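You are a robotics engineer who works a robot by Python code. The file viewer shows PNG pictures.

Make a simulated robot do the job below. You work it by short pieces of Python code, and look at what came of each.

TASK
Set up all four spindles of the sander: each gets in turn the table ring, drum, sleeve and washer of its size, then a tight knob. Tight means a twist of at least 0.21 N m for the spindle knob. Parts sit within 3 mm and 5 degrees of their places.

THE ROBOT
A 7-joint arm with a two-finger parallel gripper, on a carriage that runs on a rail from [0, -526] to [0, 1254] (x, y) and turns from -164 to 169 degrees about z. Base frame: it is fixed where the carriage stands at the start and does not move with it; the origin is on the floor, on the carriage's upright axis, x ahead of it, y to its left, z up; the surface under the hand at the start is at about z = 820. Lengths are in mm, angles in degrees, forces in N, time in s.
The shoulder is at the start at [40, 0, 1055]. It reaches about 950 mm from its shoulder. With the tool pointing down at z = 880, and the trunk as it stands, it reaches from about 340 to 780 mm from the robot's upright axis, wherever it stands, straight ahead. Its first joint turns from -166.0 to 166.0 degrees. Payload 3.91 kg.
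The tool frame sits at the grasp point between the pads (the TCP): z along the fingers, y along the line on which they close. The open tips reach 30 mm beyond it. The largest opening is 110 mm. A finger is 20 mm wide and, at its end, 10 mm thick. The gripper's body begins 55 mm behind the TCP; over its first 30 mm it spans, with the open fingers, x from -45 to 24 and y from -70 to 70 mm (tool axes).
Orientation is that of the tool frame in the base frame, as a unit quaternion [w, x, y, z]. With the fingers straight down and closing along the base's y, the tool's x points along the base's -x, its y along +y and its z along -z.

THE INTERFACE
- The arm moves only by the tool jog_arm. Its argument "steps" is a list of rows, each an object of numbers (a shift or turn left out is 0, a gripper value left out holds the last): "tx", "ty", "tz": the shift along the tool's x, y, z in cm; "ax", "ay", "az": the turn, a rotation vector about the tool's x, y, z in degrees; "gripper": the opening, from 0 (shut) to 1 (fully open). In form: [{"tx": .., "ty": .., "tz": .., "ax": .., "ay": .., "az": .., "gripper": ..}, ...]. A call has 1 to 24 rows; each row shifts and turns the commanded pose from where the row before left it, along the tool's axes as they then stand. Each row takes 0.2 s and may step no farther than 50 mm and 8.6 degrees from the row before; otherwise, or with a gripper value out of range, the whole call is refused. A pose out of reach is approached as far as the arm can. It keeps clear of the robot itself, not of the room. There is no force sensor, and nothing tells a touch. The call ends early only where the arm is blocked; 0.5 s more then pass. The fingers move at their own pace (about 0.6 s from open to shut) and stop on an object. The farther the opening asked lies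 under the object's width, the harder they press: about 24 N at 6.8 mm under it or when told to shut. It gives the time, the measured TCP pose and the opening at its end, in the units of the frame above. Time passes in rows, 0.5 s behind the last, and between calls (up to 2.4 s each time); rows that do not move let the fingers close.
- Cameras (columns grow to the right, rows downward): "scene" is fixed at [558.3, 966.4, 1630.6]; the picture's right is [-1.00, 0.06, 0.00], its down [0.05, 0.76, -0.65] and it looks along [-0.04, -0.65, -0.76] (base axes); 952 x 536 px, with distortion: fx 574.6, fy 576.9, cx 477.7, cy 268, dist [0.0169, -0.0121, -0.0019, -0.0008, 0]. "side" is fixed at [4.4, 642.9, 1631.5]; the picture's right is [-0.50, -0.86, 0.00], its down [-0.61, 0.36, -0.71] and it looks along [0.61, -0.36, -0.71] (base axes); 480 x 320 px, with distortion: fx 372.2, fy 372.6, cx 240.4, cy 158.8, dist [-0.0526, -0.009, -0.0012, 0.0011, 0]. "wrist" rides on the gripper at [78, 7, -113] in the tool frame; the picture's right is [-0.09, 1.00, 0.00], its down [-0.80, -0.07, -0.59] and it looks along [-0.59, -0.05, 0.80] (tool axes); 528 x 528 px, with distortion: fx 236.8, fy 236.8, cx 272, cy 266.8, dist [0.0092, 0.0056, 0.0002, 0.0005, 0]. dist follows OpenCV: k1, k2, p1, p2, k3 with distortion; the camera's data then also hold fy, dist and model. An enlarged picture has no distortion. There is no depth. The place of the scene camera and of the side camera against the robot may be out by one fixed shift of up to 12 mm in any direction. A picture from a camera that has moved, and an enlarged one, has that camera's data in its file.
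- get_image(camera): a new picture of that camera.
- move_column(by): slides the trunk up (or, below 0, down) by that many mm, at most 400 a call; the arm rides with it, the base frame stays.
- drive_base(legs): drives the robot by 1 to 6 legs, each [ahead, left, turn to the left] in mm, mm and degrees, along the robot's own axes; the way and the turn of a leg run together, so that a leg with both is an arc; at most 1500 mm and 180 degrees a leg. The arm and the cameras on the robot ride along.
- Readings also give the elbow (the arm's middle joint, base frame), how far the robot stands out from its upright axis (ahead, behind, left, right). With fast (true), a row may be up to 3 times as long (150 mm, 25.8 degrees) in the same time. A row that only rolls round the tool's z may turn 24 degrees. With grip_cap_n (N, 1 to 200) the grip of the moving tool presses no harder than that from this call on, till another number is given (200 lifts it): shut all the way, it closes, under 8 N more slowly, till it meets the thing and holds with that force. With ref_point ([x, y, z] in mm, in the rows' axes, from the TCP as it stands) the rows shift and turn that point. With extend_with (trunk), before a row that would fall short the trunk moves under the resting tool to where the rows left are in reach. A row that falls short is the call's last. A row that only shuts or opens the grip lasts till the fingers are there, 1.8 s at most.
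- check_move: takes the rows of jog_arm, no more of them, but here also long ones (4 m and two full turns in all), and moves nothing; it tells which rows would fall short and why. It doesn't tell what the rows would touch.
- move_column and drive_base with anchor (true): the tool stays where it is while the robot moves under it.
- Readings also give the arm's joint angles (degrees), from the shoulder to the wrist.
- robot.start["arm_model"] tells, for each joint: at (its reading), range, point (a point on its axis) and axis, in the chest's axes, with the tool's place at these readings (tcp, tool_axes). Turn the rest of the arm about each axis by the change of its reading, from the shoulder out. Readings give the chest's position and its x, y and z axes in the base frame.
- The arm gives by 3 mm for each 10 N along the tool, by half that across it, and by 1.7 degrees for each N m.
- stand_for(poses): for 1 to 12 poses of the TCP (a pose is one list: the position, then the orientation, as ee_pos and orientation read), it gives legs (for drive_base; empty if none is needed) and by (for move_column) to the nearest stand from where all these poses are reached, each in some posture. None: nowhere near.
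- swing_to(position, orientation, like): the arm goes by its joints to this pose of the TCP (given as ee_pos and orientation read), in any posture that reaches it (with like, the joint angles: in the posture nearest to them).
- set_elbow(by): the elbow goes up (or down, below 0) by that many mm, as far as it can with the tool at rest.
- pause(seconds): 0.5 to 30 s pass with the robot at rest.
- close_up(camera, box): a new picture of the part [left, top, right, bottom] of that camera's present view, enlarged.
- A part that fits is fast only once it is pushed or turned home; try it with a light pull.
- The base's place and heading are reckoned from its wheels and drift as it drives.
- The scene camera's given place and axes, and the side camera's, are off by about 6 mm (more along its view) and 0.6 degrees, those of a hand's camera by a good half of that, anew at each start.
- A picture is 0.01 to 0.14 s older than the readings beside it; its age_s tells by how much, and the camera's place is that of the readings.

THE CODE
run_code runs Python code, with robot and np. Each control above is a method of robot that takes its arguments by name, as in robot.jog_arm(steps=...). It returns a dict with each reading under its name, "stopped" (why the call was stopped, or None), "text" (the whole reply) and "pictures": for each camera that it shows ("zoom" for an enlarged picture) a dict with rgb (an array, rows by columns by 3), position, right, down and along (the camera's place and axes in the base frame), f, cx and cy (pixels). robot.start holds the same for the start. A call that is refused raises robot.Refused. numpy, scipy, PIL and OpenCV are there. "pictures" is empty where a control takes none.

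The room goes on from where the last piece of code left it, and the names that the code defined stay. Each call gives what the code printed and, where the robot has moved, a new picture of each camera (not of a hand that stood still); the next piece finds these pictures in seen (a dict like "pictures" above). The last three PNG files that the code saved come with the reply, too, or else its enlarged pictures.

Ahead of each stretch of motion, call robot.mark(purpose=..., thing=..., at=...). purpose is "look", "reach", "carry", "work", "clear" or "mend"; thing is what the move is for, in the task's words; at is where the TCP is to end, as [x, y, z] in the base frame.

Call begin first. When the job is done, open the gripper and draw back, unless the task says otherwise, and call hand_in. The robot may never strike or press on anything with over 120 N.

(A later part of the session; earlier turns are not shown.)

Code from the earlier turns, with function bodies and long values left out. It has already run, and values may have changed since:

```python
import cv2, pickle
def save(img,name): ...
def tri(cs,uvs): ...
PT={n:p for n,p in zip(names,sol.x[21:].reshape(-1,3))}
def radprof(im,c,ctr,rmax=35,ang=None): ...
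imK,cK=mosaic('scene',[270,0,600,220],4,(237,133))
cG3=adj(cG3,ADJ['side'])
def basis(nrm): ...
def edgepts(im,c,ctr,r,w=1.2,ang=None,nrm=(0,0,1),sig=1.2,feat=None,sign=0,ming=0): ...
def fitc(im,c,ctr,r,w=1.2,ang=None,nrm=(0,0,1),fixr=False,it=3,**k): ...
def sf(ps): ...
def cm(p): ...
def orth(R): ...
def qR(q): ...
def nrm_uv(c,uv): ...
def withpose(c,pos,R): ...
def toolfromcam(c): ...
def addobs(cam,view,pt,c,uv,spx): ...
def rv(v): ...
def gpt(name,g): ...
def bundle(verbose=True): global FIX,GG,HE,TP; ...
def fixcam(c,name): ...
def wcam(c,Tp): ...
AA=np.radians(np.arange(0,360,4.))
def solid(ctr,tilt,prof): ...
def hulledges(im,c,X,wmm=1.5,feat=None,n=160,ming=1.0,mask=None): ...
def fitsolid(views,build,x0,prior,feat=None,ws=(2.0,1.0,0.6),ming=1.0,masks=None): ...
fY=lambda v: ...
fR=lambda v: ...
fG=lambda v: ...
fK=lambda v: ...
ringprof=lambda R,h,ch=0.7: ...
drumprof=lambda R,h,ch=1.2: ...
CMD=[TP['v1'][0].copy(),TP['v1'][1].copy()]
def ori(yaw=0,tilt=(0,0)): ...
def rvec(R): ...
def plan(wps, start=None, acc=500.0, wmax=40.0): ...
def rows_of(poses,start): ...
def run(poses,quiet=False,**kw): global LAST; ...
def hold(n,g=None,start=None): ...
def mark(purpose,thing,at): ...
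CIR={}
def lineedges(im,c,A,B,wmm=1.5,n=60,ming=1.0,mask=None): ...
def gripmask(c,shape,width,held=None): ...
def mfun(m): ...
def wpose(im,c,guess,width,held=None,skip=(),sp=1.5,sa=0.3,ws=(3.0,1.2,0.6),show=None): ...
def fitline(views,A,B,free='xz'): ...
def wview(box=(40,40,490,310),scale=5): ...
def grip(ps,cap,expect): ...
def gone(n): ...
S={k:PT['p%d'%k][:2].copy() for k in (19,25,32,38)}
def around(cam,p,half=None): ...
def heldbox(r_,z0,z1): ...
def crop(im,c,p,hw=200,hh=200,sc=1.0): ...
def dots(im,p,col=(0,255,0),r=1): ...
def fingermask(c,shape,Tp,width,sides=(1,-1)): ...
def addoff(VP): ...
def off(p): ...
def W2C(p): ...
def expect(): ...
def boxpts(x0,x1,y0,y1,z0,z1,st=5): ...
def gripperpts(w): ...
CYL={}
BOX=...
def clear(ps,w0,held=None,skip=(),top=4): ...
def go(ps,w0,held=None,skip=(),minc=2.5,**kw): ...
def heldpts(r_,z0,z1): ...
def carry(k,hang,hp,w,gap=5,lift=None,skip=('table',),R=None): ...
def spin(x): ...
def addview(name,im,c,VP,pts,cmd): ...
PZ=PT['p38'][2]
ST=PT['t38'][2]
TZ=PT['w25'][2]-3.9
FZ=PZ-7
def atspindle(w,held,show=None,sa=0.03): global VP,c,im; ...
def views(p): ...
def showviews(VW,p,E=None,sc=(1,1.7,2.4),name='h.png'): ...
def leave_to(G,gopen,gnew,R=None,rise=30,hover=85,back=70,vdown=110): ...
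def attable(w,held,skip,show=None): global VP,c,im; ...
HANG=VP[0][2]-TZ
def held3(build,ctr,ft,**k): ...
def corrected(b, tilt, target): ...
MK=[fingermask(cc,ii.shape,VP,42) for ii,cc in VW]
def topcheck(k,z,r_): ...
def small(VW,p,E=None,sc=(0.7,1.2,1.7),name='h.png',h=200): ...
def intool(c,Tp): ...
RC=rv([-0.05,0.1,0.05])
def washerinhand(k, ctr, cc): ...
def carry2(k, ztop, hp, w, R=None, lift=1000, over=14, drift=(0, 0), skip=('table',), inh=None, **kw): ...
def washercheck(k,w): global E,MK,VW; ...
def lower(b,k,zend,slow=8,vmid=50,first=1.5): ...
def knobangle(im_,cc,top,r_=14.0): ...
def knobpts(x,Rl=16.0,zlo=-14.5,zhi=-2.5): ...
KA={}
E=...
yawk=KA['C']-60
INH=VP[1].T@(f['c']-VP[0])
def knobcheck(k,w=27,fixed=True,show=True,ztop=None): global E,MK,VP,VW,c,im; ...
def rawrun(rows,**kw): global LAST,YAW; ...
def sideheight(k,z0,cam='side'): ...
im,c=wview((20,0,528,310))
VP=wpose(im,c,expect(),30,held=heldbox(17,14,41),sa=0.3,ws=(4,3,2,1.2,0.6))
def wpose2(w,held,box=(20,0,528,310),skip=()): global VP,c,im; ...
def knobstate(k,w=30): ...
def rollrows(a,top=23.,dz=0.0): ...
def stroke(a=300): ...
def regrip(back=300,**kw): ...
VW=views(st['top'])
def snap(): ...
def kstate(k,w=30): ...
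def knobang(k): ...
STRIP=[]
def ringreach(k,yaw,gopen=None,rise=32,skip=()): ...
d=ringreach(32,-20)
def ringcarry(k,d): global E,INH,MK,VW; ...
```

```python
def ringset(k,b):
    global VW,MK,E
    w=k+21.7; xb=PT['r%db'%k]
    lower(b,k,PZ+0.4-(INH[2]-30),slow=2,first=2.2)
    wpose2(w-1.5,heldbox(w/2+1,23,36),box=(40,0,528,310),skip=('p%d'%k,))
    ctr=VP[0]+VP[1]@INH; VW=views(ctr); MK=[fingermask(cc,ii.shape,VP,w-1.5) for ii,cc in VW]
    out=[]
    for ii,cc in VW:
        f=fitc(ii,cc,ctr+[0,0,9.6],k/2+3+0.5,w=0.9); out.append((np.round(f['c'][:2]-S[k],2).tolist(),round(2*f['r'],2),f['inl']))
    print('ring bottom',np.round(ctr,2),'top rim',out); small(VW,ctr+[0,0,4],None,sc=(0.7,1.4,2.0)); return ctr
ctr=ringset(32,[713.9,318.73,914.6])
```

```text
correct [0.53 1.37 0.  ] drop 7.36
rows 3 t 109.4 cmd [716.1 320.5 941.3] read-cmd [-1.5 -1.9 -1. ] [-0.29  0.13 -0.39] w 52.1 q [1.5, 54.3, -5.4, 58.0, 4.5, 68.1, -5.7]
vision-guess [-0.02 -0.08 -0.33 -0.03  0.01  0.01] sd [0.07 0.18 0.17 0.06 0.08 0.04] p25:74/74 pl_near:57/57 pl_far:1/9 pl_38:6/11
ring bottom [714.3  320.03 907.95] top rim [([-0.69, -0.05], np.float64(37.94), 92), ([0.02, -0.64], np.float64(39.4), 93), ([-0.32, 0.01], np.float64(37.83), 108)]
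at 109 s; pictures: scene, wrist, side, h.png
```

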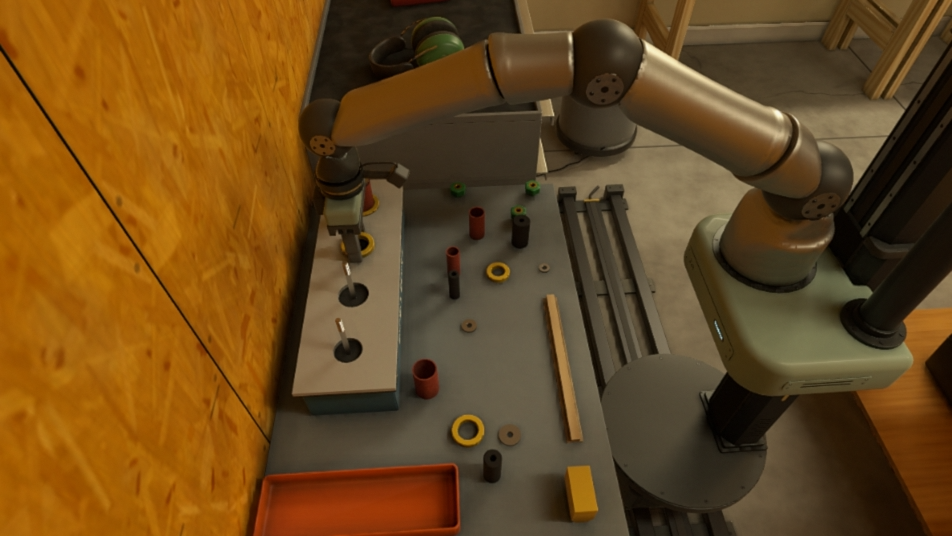

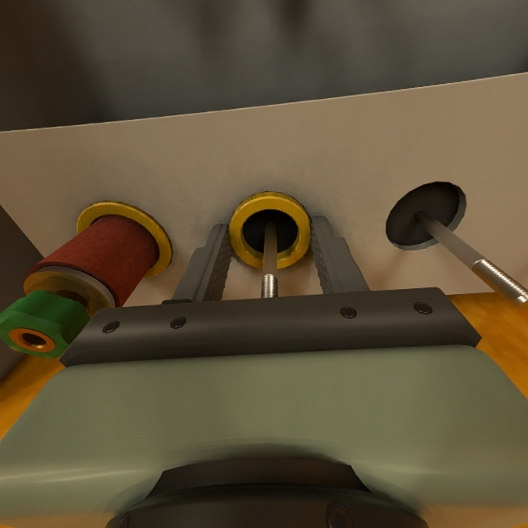

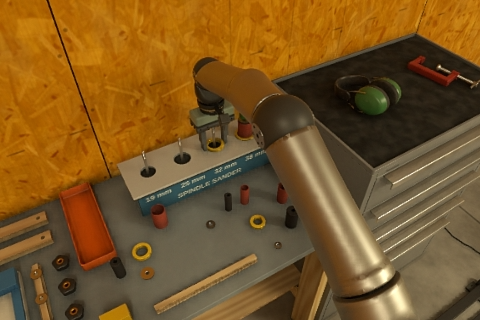

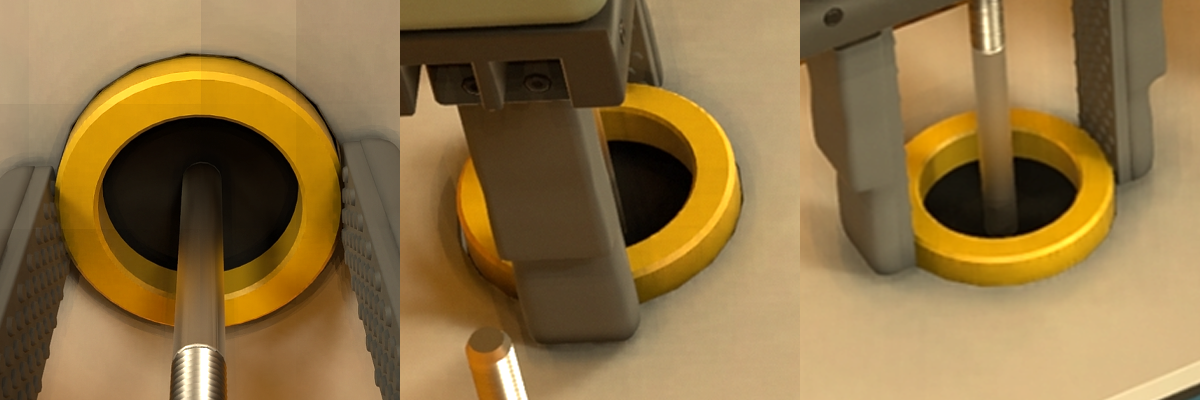

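```python
def ringseated(k):
    ii,cc=around('scene',[*S[k],913]); xb=PT['r%db'%k] if k!=38 else [0,0,0,29.85,9.6]
    x,info,E=fitsolid([(ii,cc)],lambda x:solid([x[0],x[1],x[2]],x[3:5],[(xb[3]-0.8,0),(xb[3],-0.8),(xb[3],-2.0)]),[*S[k],912.9,0,0],[0.3,0.3,3,1,1],fY,ws=(2,1,0.6))
    print('ring',k,'top',np.round(x,2),info); return crop(ii,cc,[*S[k],913],200,200,1.4)*1.5,x
def tallpick(n,k,gleave,cap,depth,yaw=0,rise=30,back=70):
    global HANG,INH
    isd=n[0]=='d'; D=k if isd else k+4.2; top=TZ+(60 if isd else 59); R=RC@ori(yaw)
    G=W2C([*PT[n+'b'][:2],top-depth+30]); ps=leave_to(G,gleave,D+15,R=R,rise=rise,back=back)
    assert clear(ps[2:],gleave,skip=('table',))>0.2 and clear(ps[4:],gleave,skip=('table',))>2.5
    mark('reach','%d mm %s'%(k,'drum' if isd else 'sleeve'),G)
    grip(ps,cap,D); attable(D-1,heldbox(D/2+1,28-depth,92-depth),(n,))
    xb=PT[n+'b']; prof=drumprof(xb[3],xb[4]) if isd else [(xb[3],0),(xb[3],xb[4])]
    x,info,E=fitsolid([(im,wcam(c,VP))],lambda x:solid(x[:3],(0,0),prof),xb[:3],[3,3,0.1],fK if isd else fR,masks=[mfun(gripmask(c,im.shape,D-1))])
    INH=VP[1].T@(x-VP[0]); HANG=INH[2]; print('bottom in tool',np.round(INH,2),info); gone(n); CYL.pop(n); return prof
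def tallcarry(n,k,prof):
    global VW,MK,E
    isd=n[0]=='d'; D=k if isd else k+4.2; R=RC@ori(0); p0=CMD[0].copy()
    mark('carry','%d mm %s'%(k,'drum' if isd else 'sleeve'),[*S[k],FZ+HANG])
    tgt=W2C(np.r_[S[k],ST+4.5 if isd else 963.1+5.5]-R@INH); zt=ST+HANG+14
    d=np.r_[tgt[:2]-p0[:2],0]; L=np.linalg.norm(d); d/=L
    ps=plan([dict(p=p0+[0,0,20],v=120,r=10),dict(p=[*p0[:2],1020],v=200,r=70),dict(p=np.r_[(tgt-d*min(80,L*0.5))[:2],zt+5],R=R,r=40),dict(p=np.r_[tgt[:2],zt+2],r=12),dict(p=tgt,v=80)])
    hp=[(D/2*np.cos(a),D/2*np.sin(a),z) for a in AA[::3] for z in np.linspace(HANG-59,HANG,8)]
    go(ps,D,hp,skip=('table',))
    wpose2(D-1,heldbox(D/2+1,HANG-61,HANG+1),box=(40,0,528,310),skip=('p%d'%k,)); addoff(VP)
    ctr=VP[0]+VP[1]@INH; print('expected',np.round(ctr,2)); VW=views(ctr+[0,0,10]); MK=[fingermask(cc,ii.shape,VP,D-1) for ii,cc in VW]
    x,E=held3(lambda x:solid(x[:3],x[3:5],prof),ctr,fK if isd else fR); print(S[k]); small(VW,ctr+[0,0,15],E,sc=(0.7,1.2,1.7)); return x
mark('clear','32 mm table ring',CMD[0]+[0,0,30])
prof=tallpick('dr32',32,64,20,25)
t1,x1=ringseated(32); t2,x2=ringseated(38); save(np.hstack([t1,t2]),'r.png'); CIR.pop('p32',None)
assert abs(x1[2]-x2[2])<1.0
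x=tallcarry('dr32',32,prof)
```

```text
clear: [('sander', 3.2), ('dr32', 7.5), ('s32', 11.3), ('kD', 18.7)]
clear: [('dr32', 7.5), ('sander', 14.3), ('kD', 18.7), ('s32', 22.4)]
rows 18 t 114.1 cmd [433.  246.  885.1] read-cmd [-1.1 -0.2 -1. ] [-0.29  0.24 -0.28] w 30.3 q [10.1, 25.7, -8.1, 124.4, 6.4, 30.5, -22.3]
vision-guess [-0.01 -0.47  0.29 -0.02  0.02 -0.08] sd [0.1  0.09 0.12 0.04 0.04 0.03] r19:47/69 sl25:13/13 w19:77/80 w25:6/19 kB:66/73 kD:80/80
tcp [432.03 246.23 885.65] off [-0.99  0.21  0.52  0.03 -0.01 -0.04]
bottom in tool [-0.01  0.02 65.07] [(97, 97)]
ring 32 top [711.83 330.3  923.32  -0.48  -0.35] [(136, 155)]
ring 38 top [712.58 227.31 918.68   0.23   0.61] [(93, 125)]
Traceback (most recent call last):
  File "code51", line 31, in <module>
    assert abs(x1[2]-x2[2])<1.0
           ^^^^^^^^^^^^^^^^^^^^
AssertionError
at 114 s; pictures: scene, wrist, side, r.png
```

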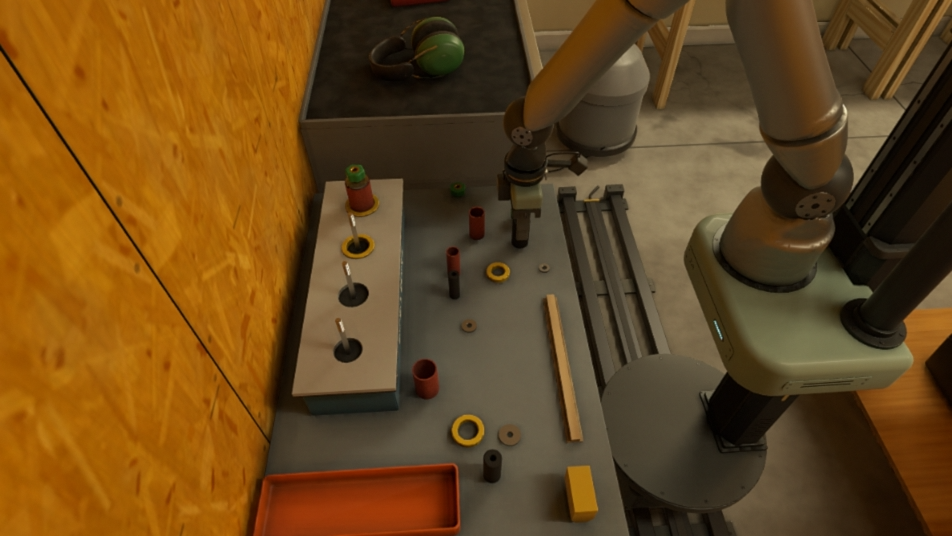

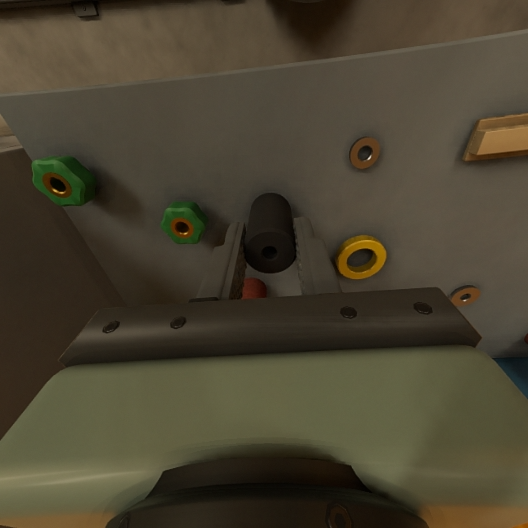

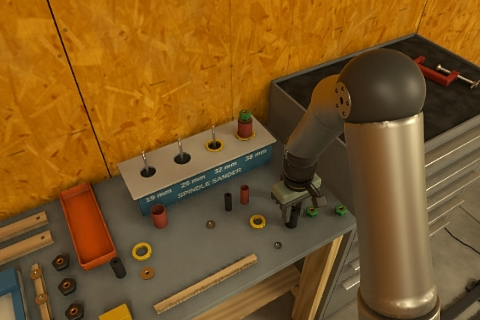

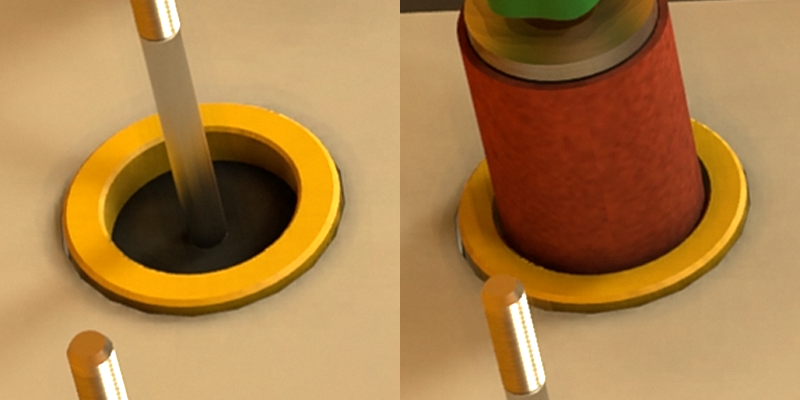

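```python
def ringseated(k):
    ii,cc=around('scene',[*S[k],913]); xb=PT['r%db'%k] if k!=38 else [0,0,0,29.85,9.6]
    x,info,E=fitsolid([(ii,cc)],lambda x:solid([S[k][0]+x[1],S[k][1],x[0]],(0,0),[(xb[3]-0.8,0),(xb[3],-0.8),(xb[3],-2.0)]),[912.9,0],[3,1],fY,ws=(3,1.5,0.6))
    print('ring',k,'top z, dx',np.round(x,2),info); return crop(ii,cc,[*S[k],913],200,200,1.4)*1.5,x
t1,x1=ringseated(32); t2,x2=ringseated(38)
assert abs(x1[0]-x2[0])<1.2
x=tallcarry('dr32',32,prof)
```

```text
ring 32 top z, dx [911.5   -0.09] [(72, 99)]
ring 38 top z, dx [911.82  -0.44] [(74, 107)]
clear: [('s32', 12.8), ('kD', 26.2), ('r19', 49.1), ('w19', 50.7)]
rows 13 t 117.1 cmd [ 715.2  320.2 1057.3] read-cmd [-0.6 -0.7 -1.6] [-0.29  0.24 -0.28] w 30.3 q [1.8, 50.1, -5.8, 47.3, 4.3, 82.9, -5.5]
vision-guess [-0.16 -0.05  0.02 -0.09  0.2   0.01] sd [0.1  0.13 0.06 0.03 0.04 0.02] sl19:6/11 sl32:40/40 p19:71/75 p25:72/75 sl32:31/31 K38:80/80 pl_near:91/91 pl_far:67/67 pl_38:81/82 pl_19:32/35
expected [713.88 319.82 992.18]
wrist [713.91 319.9  992.25   0.12   0.12] [(89, 91)]
fixed [714.38 319.95 992.06  -0.02  -0.03] [(51, 81), (84, 86)]
all [714.23 319.9  992.07  -0.02  -0.02] [(90, 90), (52, 80), (84, 85)]
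[714.43252863 320.10247986]
at 117 s; pictures: scene, wrist, side, h.png
```

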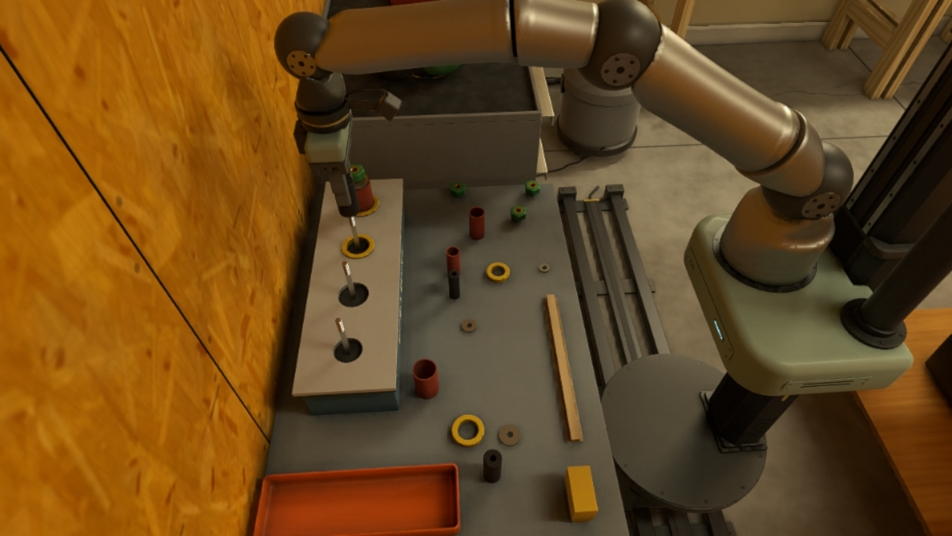

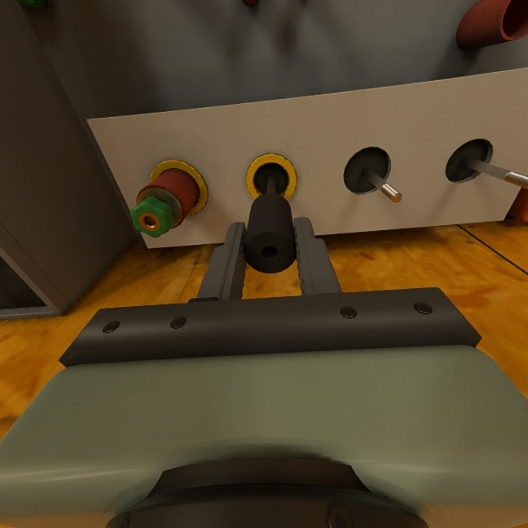

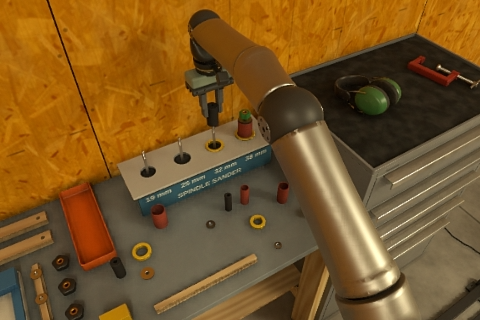

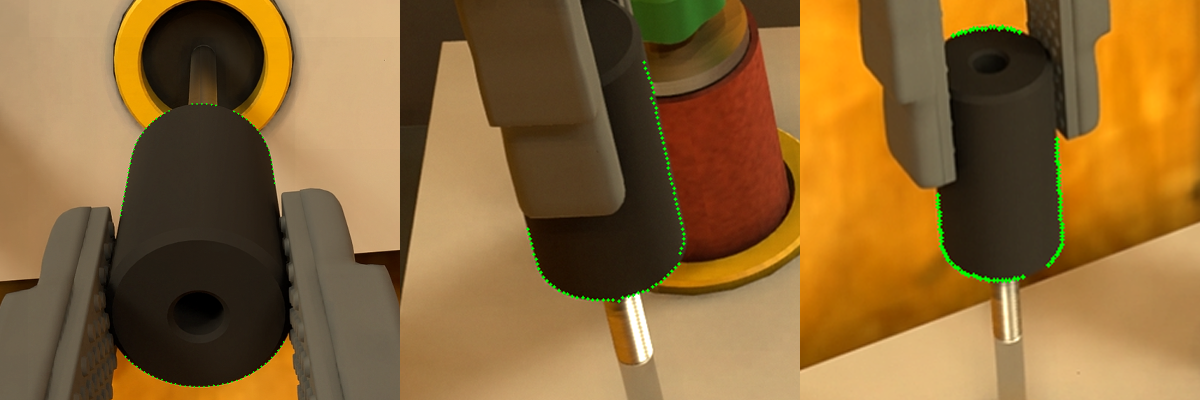

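```python
def tallset(n,k,b,prof):
    global VW,MK,E
    isd=n[0]=='d'; D=k if isd else k+4.2
    lower(b,k,FZ-0.5,slow=11 if isd else 10,vmid=70 if isd else 60,first=2.5)
    wpose2(D-1,heldbox(D/2+1,HANG-61,HANG+1),box=(40,0,528,310),skip=('p%d'%k,))
    ctr=VP[0]+VP[1]@INH; VW=views(ctr+[0,0,40]); h=59.7 if isd else 59
    out=[]
    for ii,cc in VW:
        f=fitc(ii,cc,ctr+[0,0,h],D/2-(1.2 if isd else 0),w=0.8); out.append(None if f is None else (np.round(f['c'][:2]-S[k],2).tolist(),round(2*f['r'],2),f['inl']))
    print('bottom',np.round(ctr,2),'off',np.round(VP[0]-CMD[0],2),'top rim',out); small(VW,ctr+[0,0,40],name='s.png')
    ok=abs(ctr[2]-FZ)<1.2 and out[0] is not None and np.abs(out[0][0]).max()<1.5 and out[0][2]>50
    CYL['D%d'%k]=(*S[k],D/2,963.2); return ok
assert tallset('dr32',32,[714.25,319.9,992.07],prof)
mark('clear','32 mm drum',CMD[0]+[0,0,30])
prof=tallpick('sl32',32,48,12,22)
x=tallcarry('sl32',32,prof)
```

```text
correct [0.18 0.2  0.  ] drop 89.45
rows 12 t 119.8 cmd [715.4 320.4 967.9] read-cmd [-0.5 -2.5 -2.5] [-0.29  0.13 -0.28] w 30.3 q [1.6, 52.7, -5.5, 56.7, 4.4, 70.9, -5.8]
vision-guess [-0.03 -0.06  0.   -0.1   0.05  0.01] sd [0.07 0.12 0.06 0.04 0.05 0.03] p19:18/19 p25:73/75 K38:80/80 pl_near:69/69 pl_far:66/66 pl_38:29/31
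bottom [714.16 319.79 904.65] off [-1.08 -0.48  1.83] top rim [([0.07, -0.29], np.float64(29.54), 82), ([-0.19, -0.28], np.float64(30.19), 52), ([-0.3, -0.08], np.float64(28.95), 90)]
Traceback (most recent call last):
  File "code53", line 14, in <module>
    assert tallset('dr32',32,[714.25,319.9,992.07],prof)
           ~~~~~~~^^^^^^^^^^^^^^^^^^^^^^^^^^^^^^^^^^^^^^
AssertionError
at 120 s; pictures: scene, wrist, side, s.png
```

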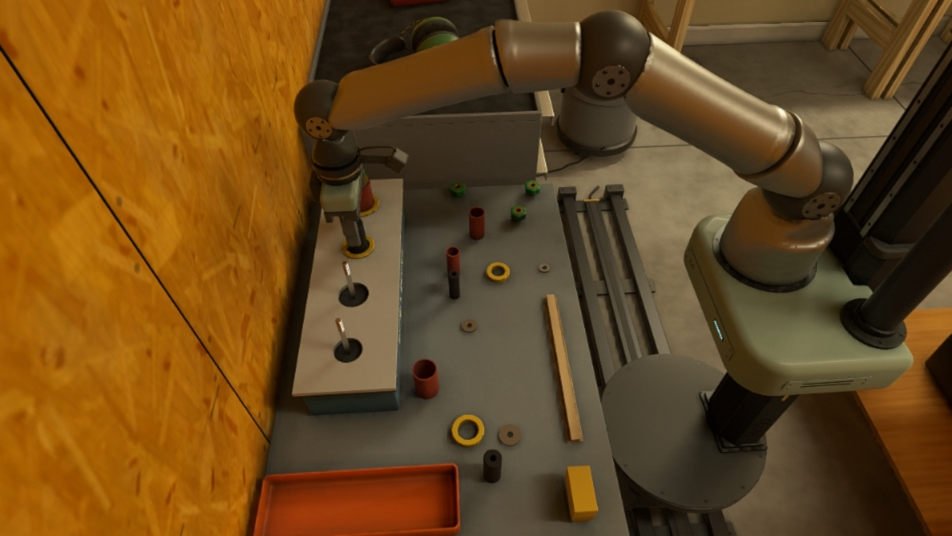

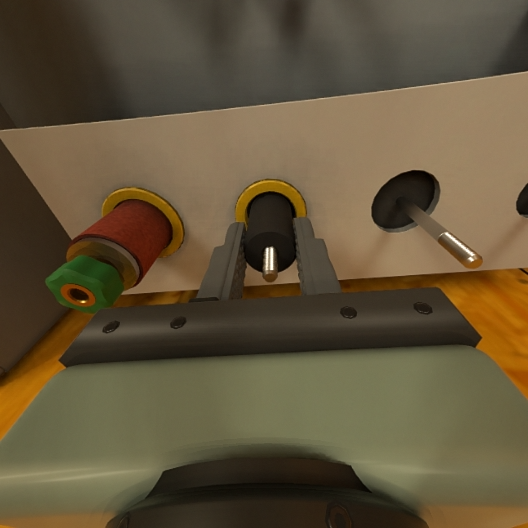

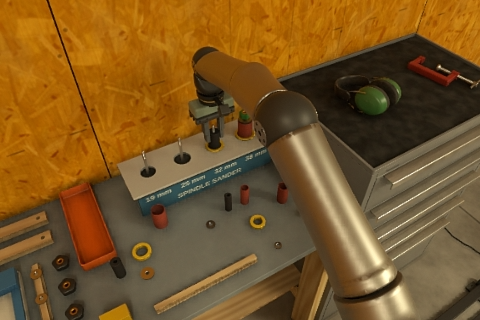

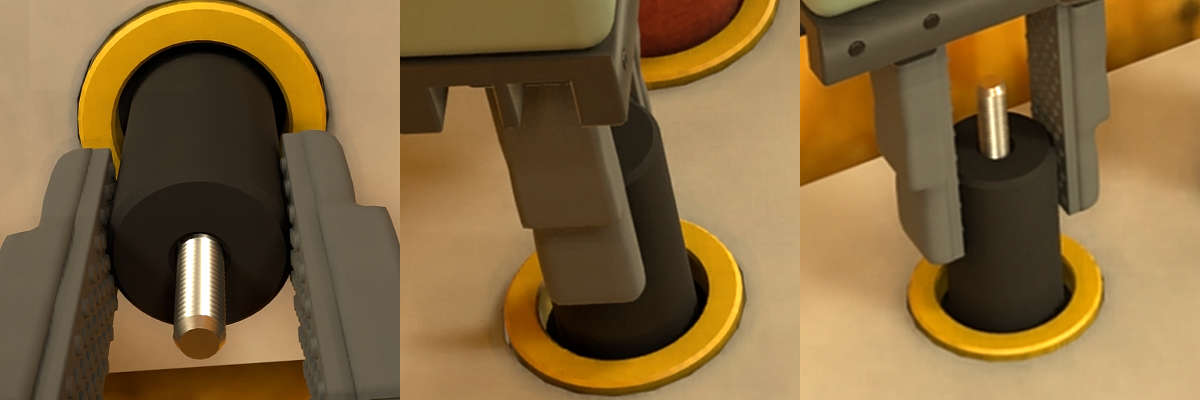

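```python
mark('work','32 mm drum',CMD[0]-[0,0,2])
run(plan([dict(p=CMD[0]-[0,0,2.2],v=15)]))
wpose2(31,heldbox(17,HANG-61,HANG+1),box=(40,0,528,310),skip=('p32',)); print(np.round(VP[0]+VP[1]@INH,2),np.round(VP[0]-CMD[0],2))
ctr=VP[0]+VP[1]@INH; VW=views(ctr+[0,0,40])
for ii,cc in VW:
    f=fitc(ii,cc,ctr+[0,0,59.7],14.8,w=0.8); print(np.round(f['c'][:2]-S[32],2),round(2*f['r'],2),f['inl'])
save(np.zeros((8,8,3)),'h.png')
```

```text
rows 1 t 120.3 cmd [715.4 320.4 965.7] read-cmd [-0.5 -2.5 -0.3] [-0.29  0.13 -0.28] w 30.3 q [1.6, 52.8, -5.5, 56.5, 4.4, 71.1, -5.8]
vision-guess [-0.06 -0.04  0.01 -0.12  0.12  0.02] sd [0.07 0.12 0.06 0.04 0.05 0.03] p19:18/18 p25:72/74 K38:80/80 pl_near:68/68 pl_far:66/66 pl_38:29/30
[714.09 319.87 903.46] [-1.07 -0.38  2.84]
[ 0.12 -0.21] 29.61 76
[ 0.19 -0.34] 30.03 62
[-0.26 -0.02] 28.92 88
at 120 s; pictures: scene, wrist, side, h.png
```

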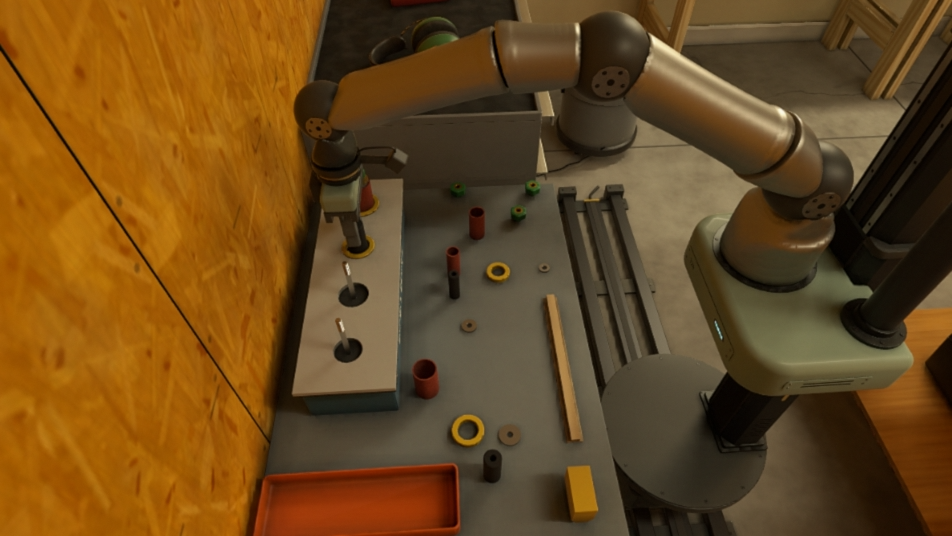

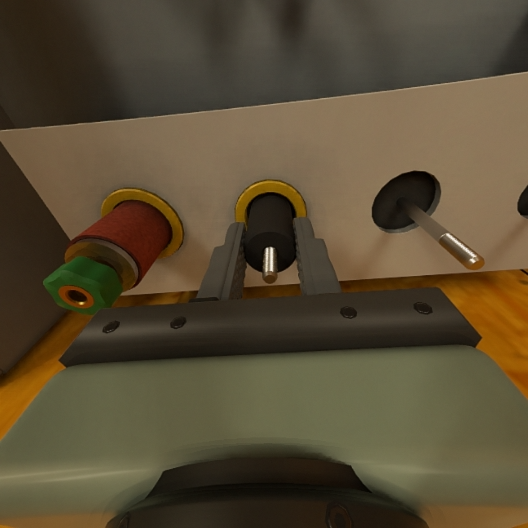

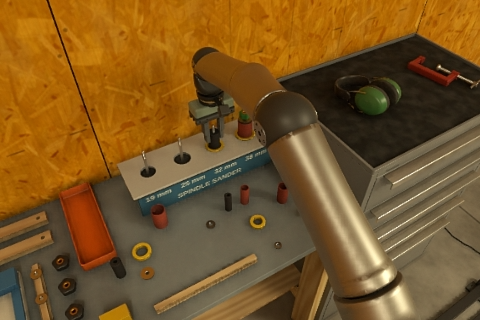

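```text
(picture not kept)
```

```python
def tallset(n,k,b,prof):
    global VW,MK,E
    isd=n[0]=='d'; D=k if isd else k+4.2
    lower(b,k,FZ-1.8,slow=11 if isd else 10,vmid=70 if isd else 60,first=2.5)
    wpose2(D-1,heldbox(D/2+1,HANG-61,HANG+1),box=(40,0,528,310),skip=('p%d'%k,))
    ctr=VP[0]+VP[1]@INH; VW=views(ctr+[0,0,40]); h=59.7 if isd else 59
    out=[]
    for ii,cc in VW:
        f=fitc(ii,cc,ctr+[0,0,h],D/2-(1.2 if isd else 0),w=0.8); out.append(None if f is None else (np.round(f['c'][:2]-S[k],2).tolist(),round(2*f['r'],2),f['inl']))
    print('bottom',np.round(ctr,2),'off',np.round(VP[0]-CMD[0],2),'top rim',out); small(VW,ctr+[0,0,40],name='s.png')
    ok=abs(ctr[2]-FZ)<1.0 and out[0] is not None and np.abs(out[0][0]).max()<1.5 and out[0][2]>50
    CYL['D%d'%k]=(*S[k],D/2,963.2); return ok
mark('clear','32 mm drum',CMD[0]+[0,0,30])
prof=tallpick('sl32',32,48,12,22)
x=tallcarry('sl32',32,prof)
```

```text
clear: [('sl32', 7.4), ('D32', 7.9), ('s32', 19.9), ('sander', 26.0)]
clear: [('sl32', 7.4), ('D32', 8.0), ('s32', 19.9), ('sander', 26.0)]
rows 17 t 124.8 cmd [607.7 539.8 887.5] read-cmd [-0.9 -1.8 -2. ] [-0.29  0.13 -0.28] w 35.7 q [-19.7, 45.2, -4.5, 85.3, 4.0, 49.9, 14.5]
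vision-guess [-0.13 -1.29  0.49 -0.01  0.   -0.06] sd [0.1  0.12 0.2  0.04 0.04 0.03] r25:65/78 w25:73/80
tcp [606.59 538.87 887.85] off [-1.12 -0.94  0.35  0.02 -0.13 -0.16]
bottom in tool [-0.11  0.14 67.06] [(102, 102)]
clear: [('D32', 5.7), ('s32', 13.9), ('sander', 18.3), ('s25', 26.2)]
rows 13 t 127.9 cmd [ 715.4  320.2 1036. ] read-cmd [-1.6 -0.7 -0.8] [-0.29  0.13 -0.28] w 35.6 q [1.6, 50.3, -6.0, 50.3, 4.5, 79.8, -5.6]
vision-guess [-0.01 -0.05 -0.   -0.07  0.02  0.  ] sd [0.11 0.13 0.07 0.03 0.05 0.02] p19:74/75 p25:73/73 K38:80/80 pl_near:87/87 pl_far:63/63 pl_38:76/78 pl_19:14/14
expected [713.98 320.13 969.5 ]
wrist [713.89 320.17 969.12   0.21   0.65] [(102, 102)]
fixed [713.45 320.45 968.93   0.29   0.58] [(39, 53), (59, 80)]
all [713.91 320.22 968.86   0.33   0.9 ] [(102, 102), (60, 83), (46, 85)]
[714.43252863 320.10247986]
at 128 s; pictures: scene, wrist, side, h.png
```

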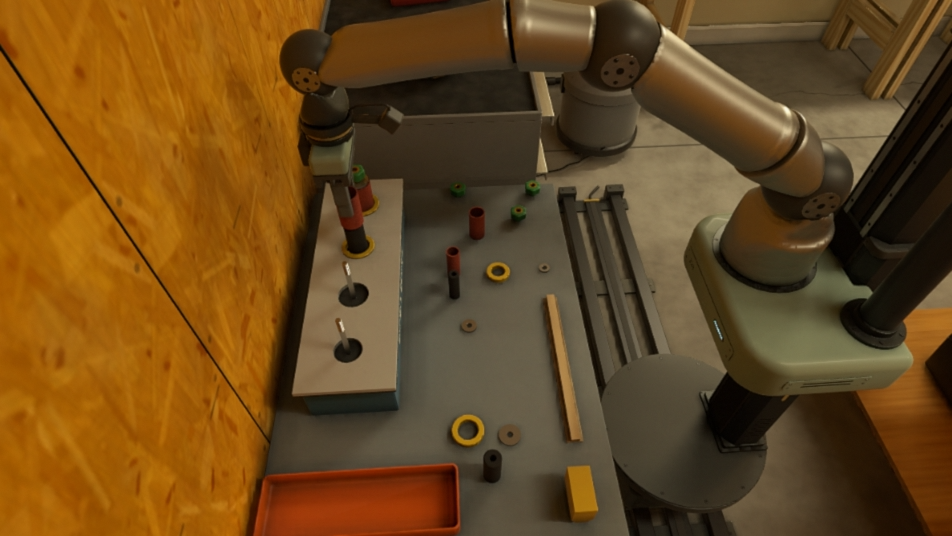

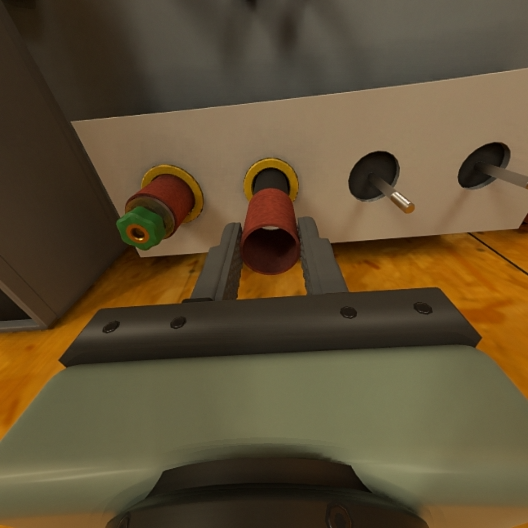

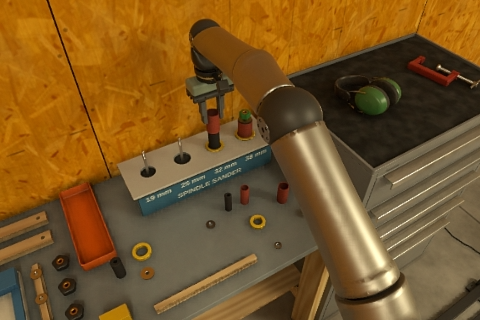

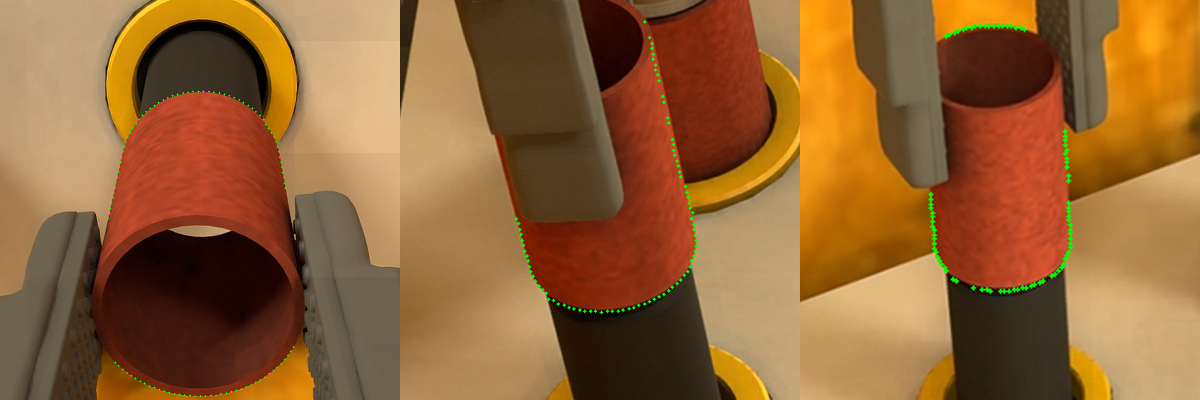

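```python
assert tallset('sl32',32,[713.95,320.2,969.2],prof)
def washerreach(k,gleave,yaw=0):
    n='w%d'%k; R=RC@ori(yaw); G=W2C(np.r_[PT[n][:2],TZ+1.6+30]); p0=CMD[0].copy(); g=k+13
    ps=hold(2,gleave)+plan([dict(p=p0+[0,0,28],v=120,r=20),dict(p=p0+[-70,0,50],r=40),dict(p=G+[0,0,125],g=g,R=R,r=50),dict(p=G+[0,0,15],v=150,r=5),dict(p=G,v=50)])
    assert clear(ps[1:],gleave,skip=('table',))>2.5
    mark('reach','%d mm washer'%k,G); run(ps); attable(g,None,())
    f=fitc(im,wcam(c,VP),PT[n],k/2,w=1.5); d=np.r_[f['c'][:2],TZ+0.15+30]-VP[0]; print('washer',np.round(f['c']-PT[n],2),round(2*f['r'],2),f['inl'],'to go',np.round(d,2)); return d
def washercarry(k,d):
    global INH
    n='w%d'%k; grip(plan([dict(p=CMD[0]+d*[1,0.5,1],v=15)]),12,k)
    attable(k-1,heldbox(k/2+1,24,33),(n,))
    f=fitc(im,wcam(c,VP),np.r_[(VP[0])[:2],PT[n][2]],k/2,w=1.5); INH=VP[1].T@(f['c']-VP[0]); print('washer top centre in tool',np.round(INH,2),round(2*f['r'],2),f['inl'])
    gone(n); CYL.pop(n); mark('carry','%d mm washer'%k,[*S[k],993.2])
    carry2(k,ST+4+4.5,heldpts(k/2,26,30),k-1,R=RC@ori(0))
    return washercheck(k,k-1)
def washercheck(k,w):
    global VW,MK,E
    wpose2(w,heldbox(k/2+1,23,34),box=(40,0,528,310)); addoff(VP)
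    top=VP[0]+VP[1]@INH; VW=views(top); MK=[fingermask(cc,ii.shape,VP,w) for ii,cc in VW]
    f=fitc(im,VW[0][1],top,k/2,w=1.0); print('expected top',np.round(top,2),'wrist',np.round(f['c'],2),round(2*f['r'],2),f['inl'])
    x,E=held3(lambda x:solid(x[:3],x[3:5],[(k/2,0),(k/2,-3.9)]),top,None,ws=(1.2,0.7,0.5)); print(S[k]); small(VW,top,None,sc=(0.9,1.8,2.6)); return f,x
mark('clear','32 mm sleeve',CMD[0]+[0,0,30])
d=washerreach(32,50)
assert np.abs(d).max()<3.5
f,x=washercarry(32,d)
```

```text
correct [ 0.48 -0.1   0.  ] drop 67.88
rows 11 t 130.4 cmd [715.9 320.1 968.1] read-cmd [-1.1 -1.   0.6] [-0.41  0.13 -0.28] w 35.6 q [1.5, 52.8, -5.7, 56.3, 4.5, 71.3, -5.8]
vision-guess [-0.01 -0.07  0.   -0.1   0.04  0.01] sd [0.07 0.12 0.06 0.04 0.05 0.03] p19:18/19 p25:71/74 K38:80/80 pl_near:69/69 pl_far:66/66 pl_38:29/32
bottom [714.83 319.52 903.14] off [-0.97 -0.61  2.05] top rim [([0.43, -0.68], np.float64(36.34), 104), ([0.55, -0.62], np.float64(36.81), 78), ([0.4, -0.45], np.float64(36.32), 90)]
clear: [('w32', 6.1), ('D32', 6.8), ('dr25', 13.7), ('s32', 20.9)]
rows 19 t 134.8 cmd [487.7 624.1 851.7] read-cmd [-0.4 -2.5 -2.6] [-0.29  0.01 -0.28] w 44.9 q [-31.5, 39.9, -2.4, 103.7, 2.3, 36.7, 28.4]
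vision-guess [-1.08 -0.51  0.14 -0.03 -0.   -0.  ] sd [0.07 0.08 0.15 0.04 0.04 0.04] r25:31/31 dr25:17/17 w25:15/21 w32:80/80 strip_a:40/42
tcp [486.   622.66 852.1 ] off [-1.7  -1.43  0.44 -0.05 -0.19 -0.1 ]
washer [ 0.08 -0.07  0.  ] 31.99 120 to go [ 1.16  0.45 -1.59]
rows 3 t 136.1 cmd [488.9 624.3 850.1] read-cmd [-0.9 -2.  -0.7] [ 0.16 -0.1  -0.05] w 30.4 q [-31.2, 40.0, -2.1, 103.4, 2.4, 36.7, 28.0]
vision-guess [ 0.51  0.42  0.36  0.03  0.   -0.  ] sd [0.07 0.13 0.16 0.04 0.04 0.04] r25:24/24 dr25:22/22 w25:18/18 strip_a:41/41
tcp [488.03 623.46 850.83] off [-0.84 -0.85  0.76 -0.01 -0.19 -0.11]
washer top centre in tool [ 0.51 -0.02 26.57] 31.89 98
clear: [('s32', 5.1), ('dr25', 18.4), ('r25', 21.3), ('D32', 28.9)]
rows 16 t 139.8 cmd [ 716.1  320.3 1022.2] read-cmd [-1.9 -2.2 -0.9] [ 0.16 -0.1  -0.05] w 30.4 q [1.7, 50.6, -5.7, 52.1, 4.5, 77.6, -6.0]
vision-guess [-0.03  0.08  0.02  0.11 -0.01 -0.01] sd [0.1  0.13 0.06 0.03 0.05 0.02] p19:73/74 p25:73/75 K38:80/80 pl_near:84/84 pl_far:67/67 pl_38:70/73
expected top [713.7  319.37 994.96] wrist [713.69 319.32 994.96] 31.83 106
wrist [713.89 319.32 994.52   0.01  -0.05] [(102, 104)]
fixed [713.64 319.47 994.78   0.01  -0.01] [(41, 41), (73, 76)]
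all [713.78 319.34 994.67  -0.14   0.06] [(102, 104), (41, 41), (70, 76)]
[714.43252863 320.10247986]
at 140 s; pictures: scene, wrist, side, s.png, h.png
```

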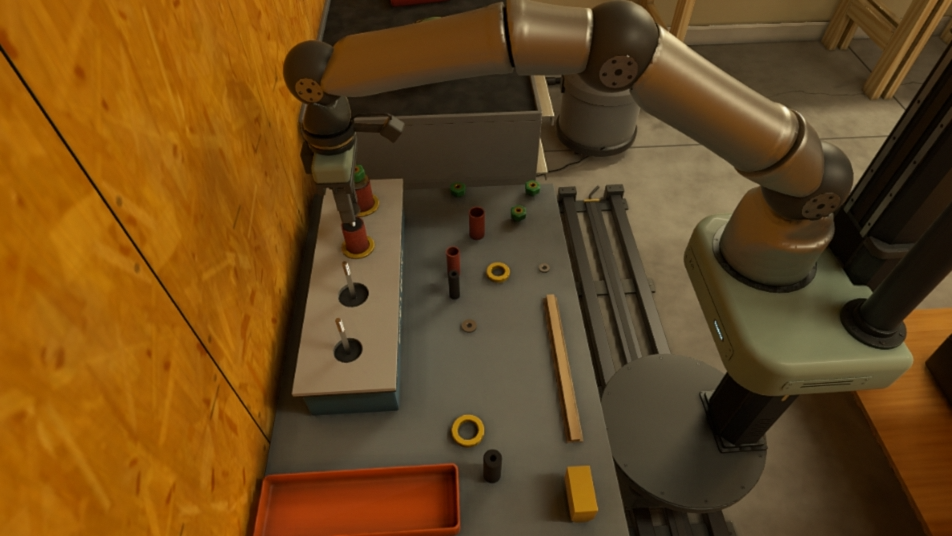

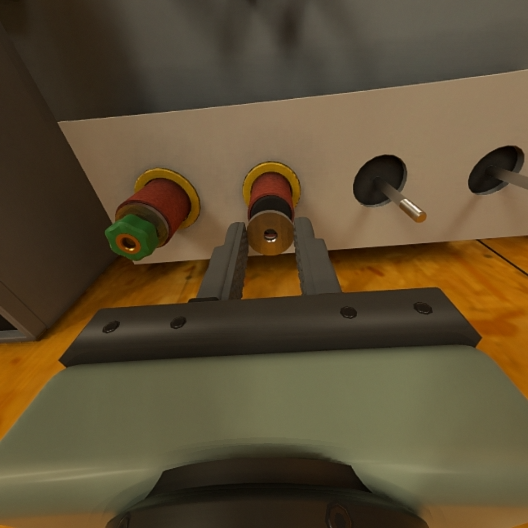

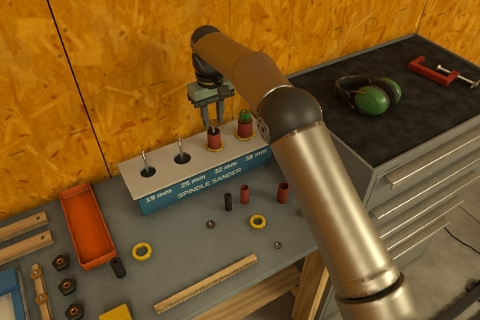

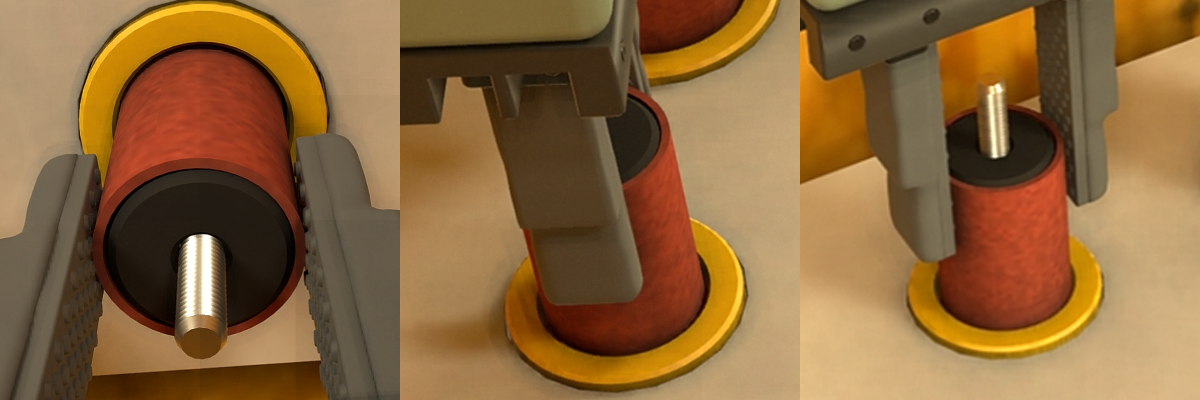

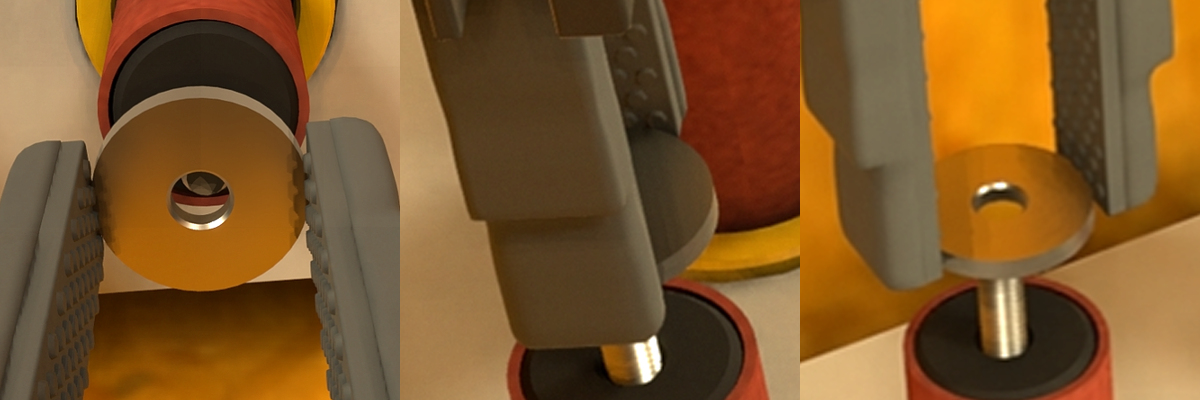

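```python
def washerset(k,b):
    global VW
    lower(b,k,966.6)
    wpose2(k-1,heldbox(k/2+1,23,34),box=(40,0,528,310)); top=VP[0]+VP[1]@INH; VW=views(top)
    f=fitc(im,VW[0][1],top,k/2,w=1.0); print('washer top',np.round(top,2),np.round(f['c']-top,2),round(2*f['r'],2),f['inl']); small(VW,top,None,sc=(0.9,1.8,2.6),name='s.png')
    CYL['D%d'%k]=(*S[k],k/2+2.1,967.3); return abs(top[2]-967.2)<1.3 and np.abs(f['c']-top).max()<0.6
print(washerset(32,[713.75,319.38,994.7]))
cKn=fixcam(cK,'scene'); cGn=fixcam(cG3,'side')
print(tri([cKn,cGn],[(115,487),(121,124)]),tri([cKn,cGn],[(1087,452),(743,670)]),tri([cKn,cGn],[(1085,484),(738,692)]))
```

```text
correct [0.68 0.72 0.  ] drop 28.1
rows 7 t 141.4 cmd [716.8 321.1 994.1] read-cmd [-1.  -2.5 -1.1] [ 0.16  0.01 -0.05] w 30.4 q [1.7, 51.8, -5.6, 54.3, 4.6, 74.2, -6.0]
vision-guess [-0.03  0.04  0.    0.06  0.02 -0.  ] sd [0.08 0.12 0.06 0.04 0.05 0.02] p19:47/47 p25:73/75 K38:80/80 pl_near:79/79 pl_far:74/74 pl_38:58/61
washer top [714.6  319.87 968.21] [-0.03 -0.04  0.  ] 31.81 94
True
[833.44493524  54.76859098 972.01583579] [376.82480213  55.94449715 971.08846747] [376.87593288  53.78792049 953.80239317]
at 141 s; pictures: scene, wrist, side, s.png
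```

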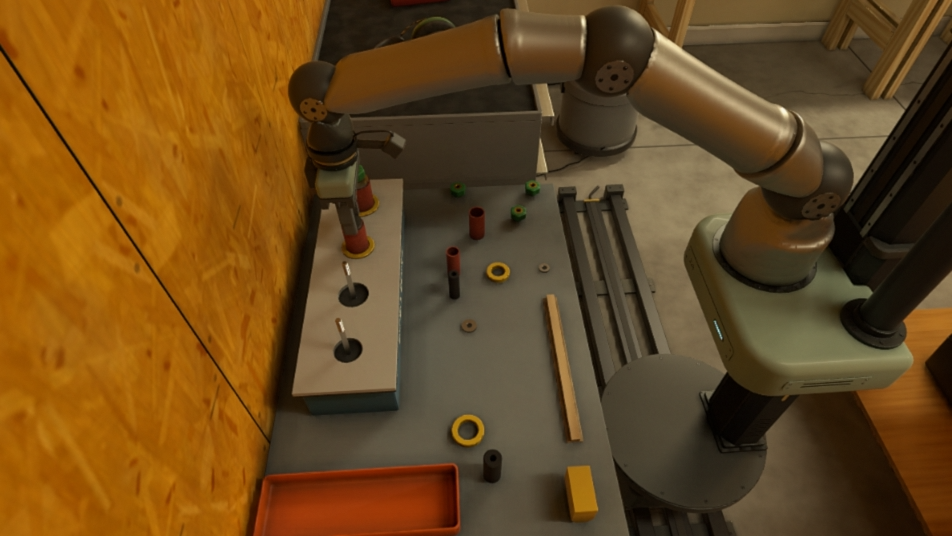

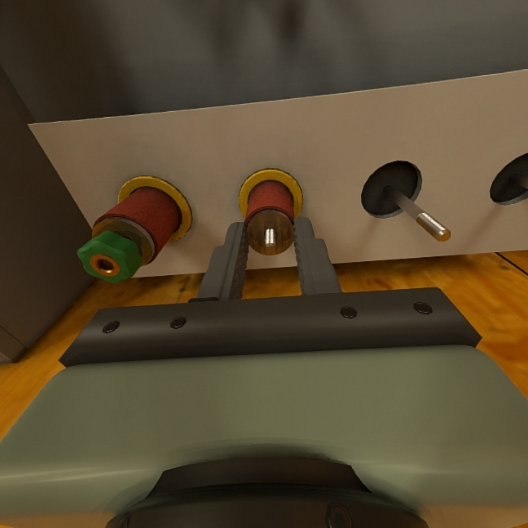

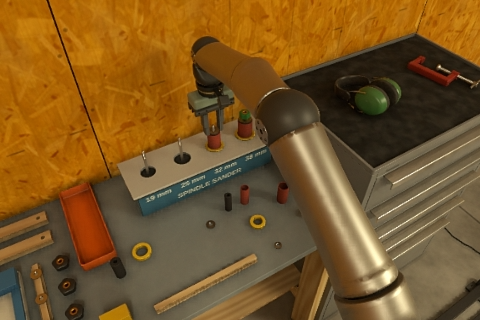

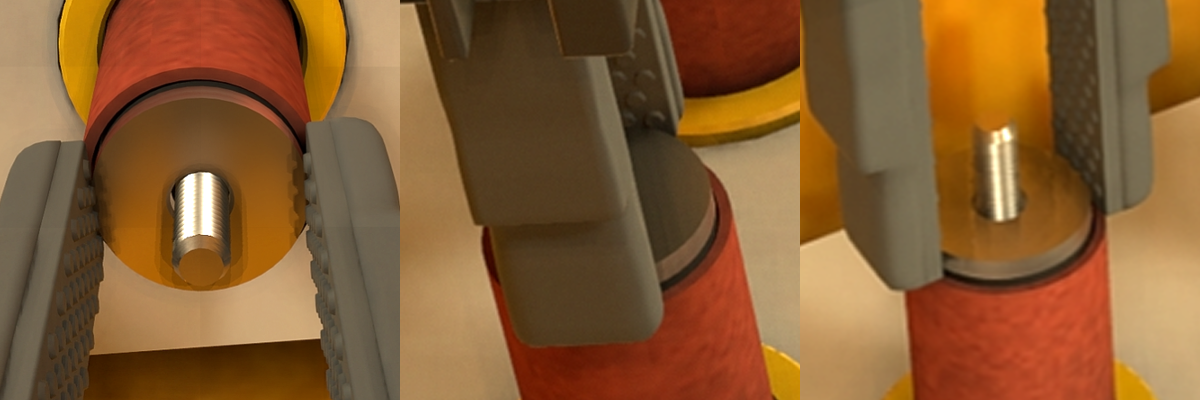

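```python
BOX['cabinet']=(330,840,-600,55.5,972)
def knobreach(n,yaw,gleave,dy=0):
    global yawk
    yawk=yaw; R=RC@ori(yaw); G=W2C(PT['k'+n]+[0,0,17]); p0=CMD[0].copy()
    ps=hold(2,gleave)+plan([dict(p=p0+[0,0,34],v=120,r=15),dict(p=p0+[-70,-10,40],R=RC@ori(yaw*0.2),r=40),dict(p=G+[0,dy,125],g=44,R=R,r=45),dict(p=G+[0,dy*0.2,20],v=130,r=8),dict(p=G,v=60)],wmax=42)
    print(robot.check_move(steps=rows_of(ps[:24],CMD))['text'],len(ps))
    assert clear(ps[1:],gleave,skip=('table',))>2.5
    mark('reach','spindle knob',G); run(ps); attable(44,None,())
    f=fitc(im,wcam(c,VP),PT['k'+n],8.05,w=1.5); d=np.r_[(f['c']-VP[0])[:2],PT['k'+n][2]+17-VP[0][2]]; print('knob',np.round(f['c']-PT['k'+n],2),round(2*f['r'],2),f['inl'],'to go',np.round(d,2)); return d
mark('clear','32 mm washer',CMD[0]+[0,0,30])
d=knobreach('A',KA['A']-180,44,dy=10)
save(cv2.resize(np.clip(im[600:1350,700:1650]*1.4,0,255).astype(np.uint8),None,fx=0.45,fy=0.45,interpolation=cv2.INTER_AREA),'h.png')
```

```text
every row is in reach 23
clear: [('D32', 3.4), ('kA', 5.3), ('cabinet', 6.4), ('s32', 17.5)]
rows 23 t 146.6 cmd [543.7 107.2 860.3] read-cmd [-1.7 -3.2 -2.1] [-0.01  0.15  0.21] w 44.5 q [10.1, 47.0, -25.3, 92.6, 25.4, 46.4, 51.6]
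vision-guess [-0.84 -2.06 -1.39  0.   -0.01 -0.  ] sd [0.3  0.28 0.28 0.04 0.04 0.04] sl25:1/9 kA:10/18 kB:26/35
tcp [542.   106.37 858.88] off [-1.67 -0.82 -1.39  0.1   0.02  0.02]
knob [0.48 1.15 0.  ] 15.66 120 to go [1.32 3.2  1.39]
at 147 s; pictures: scene, wrist, side, h.png
```

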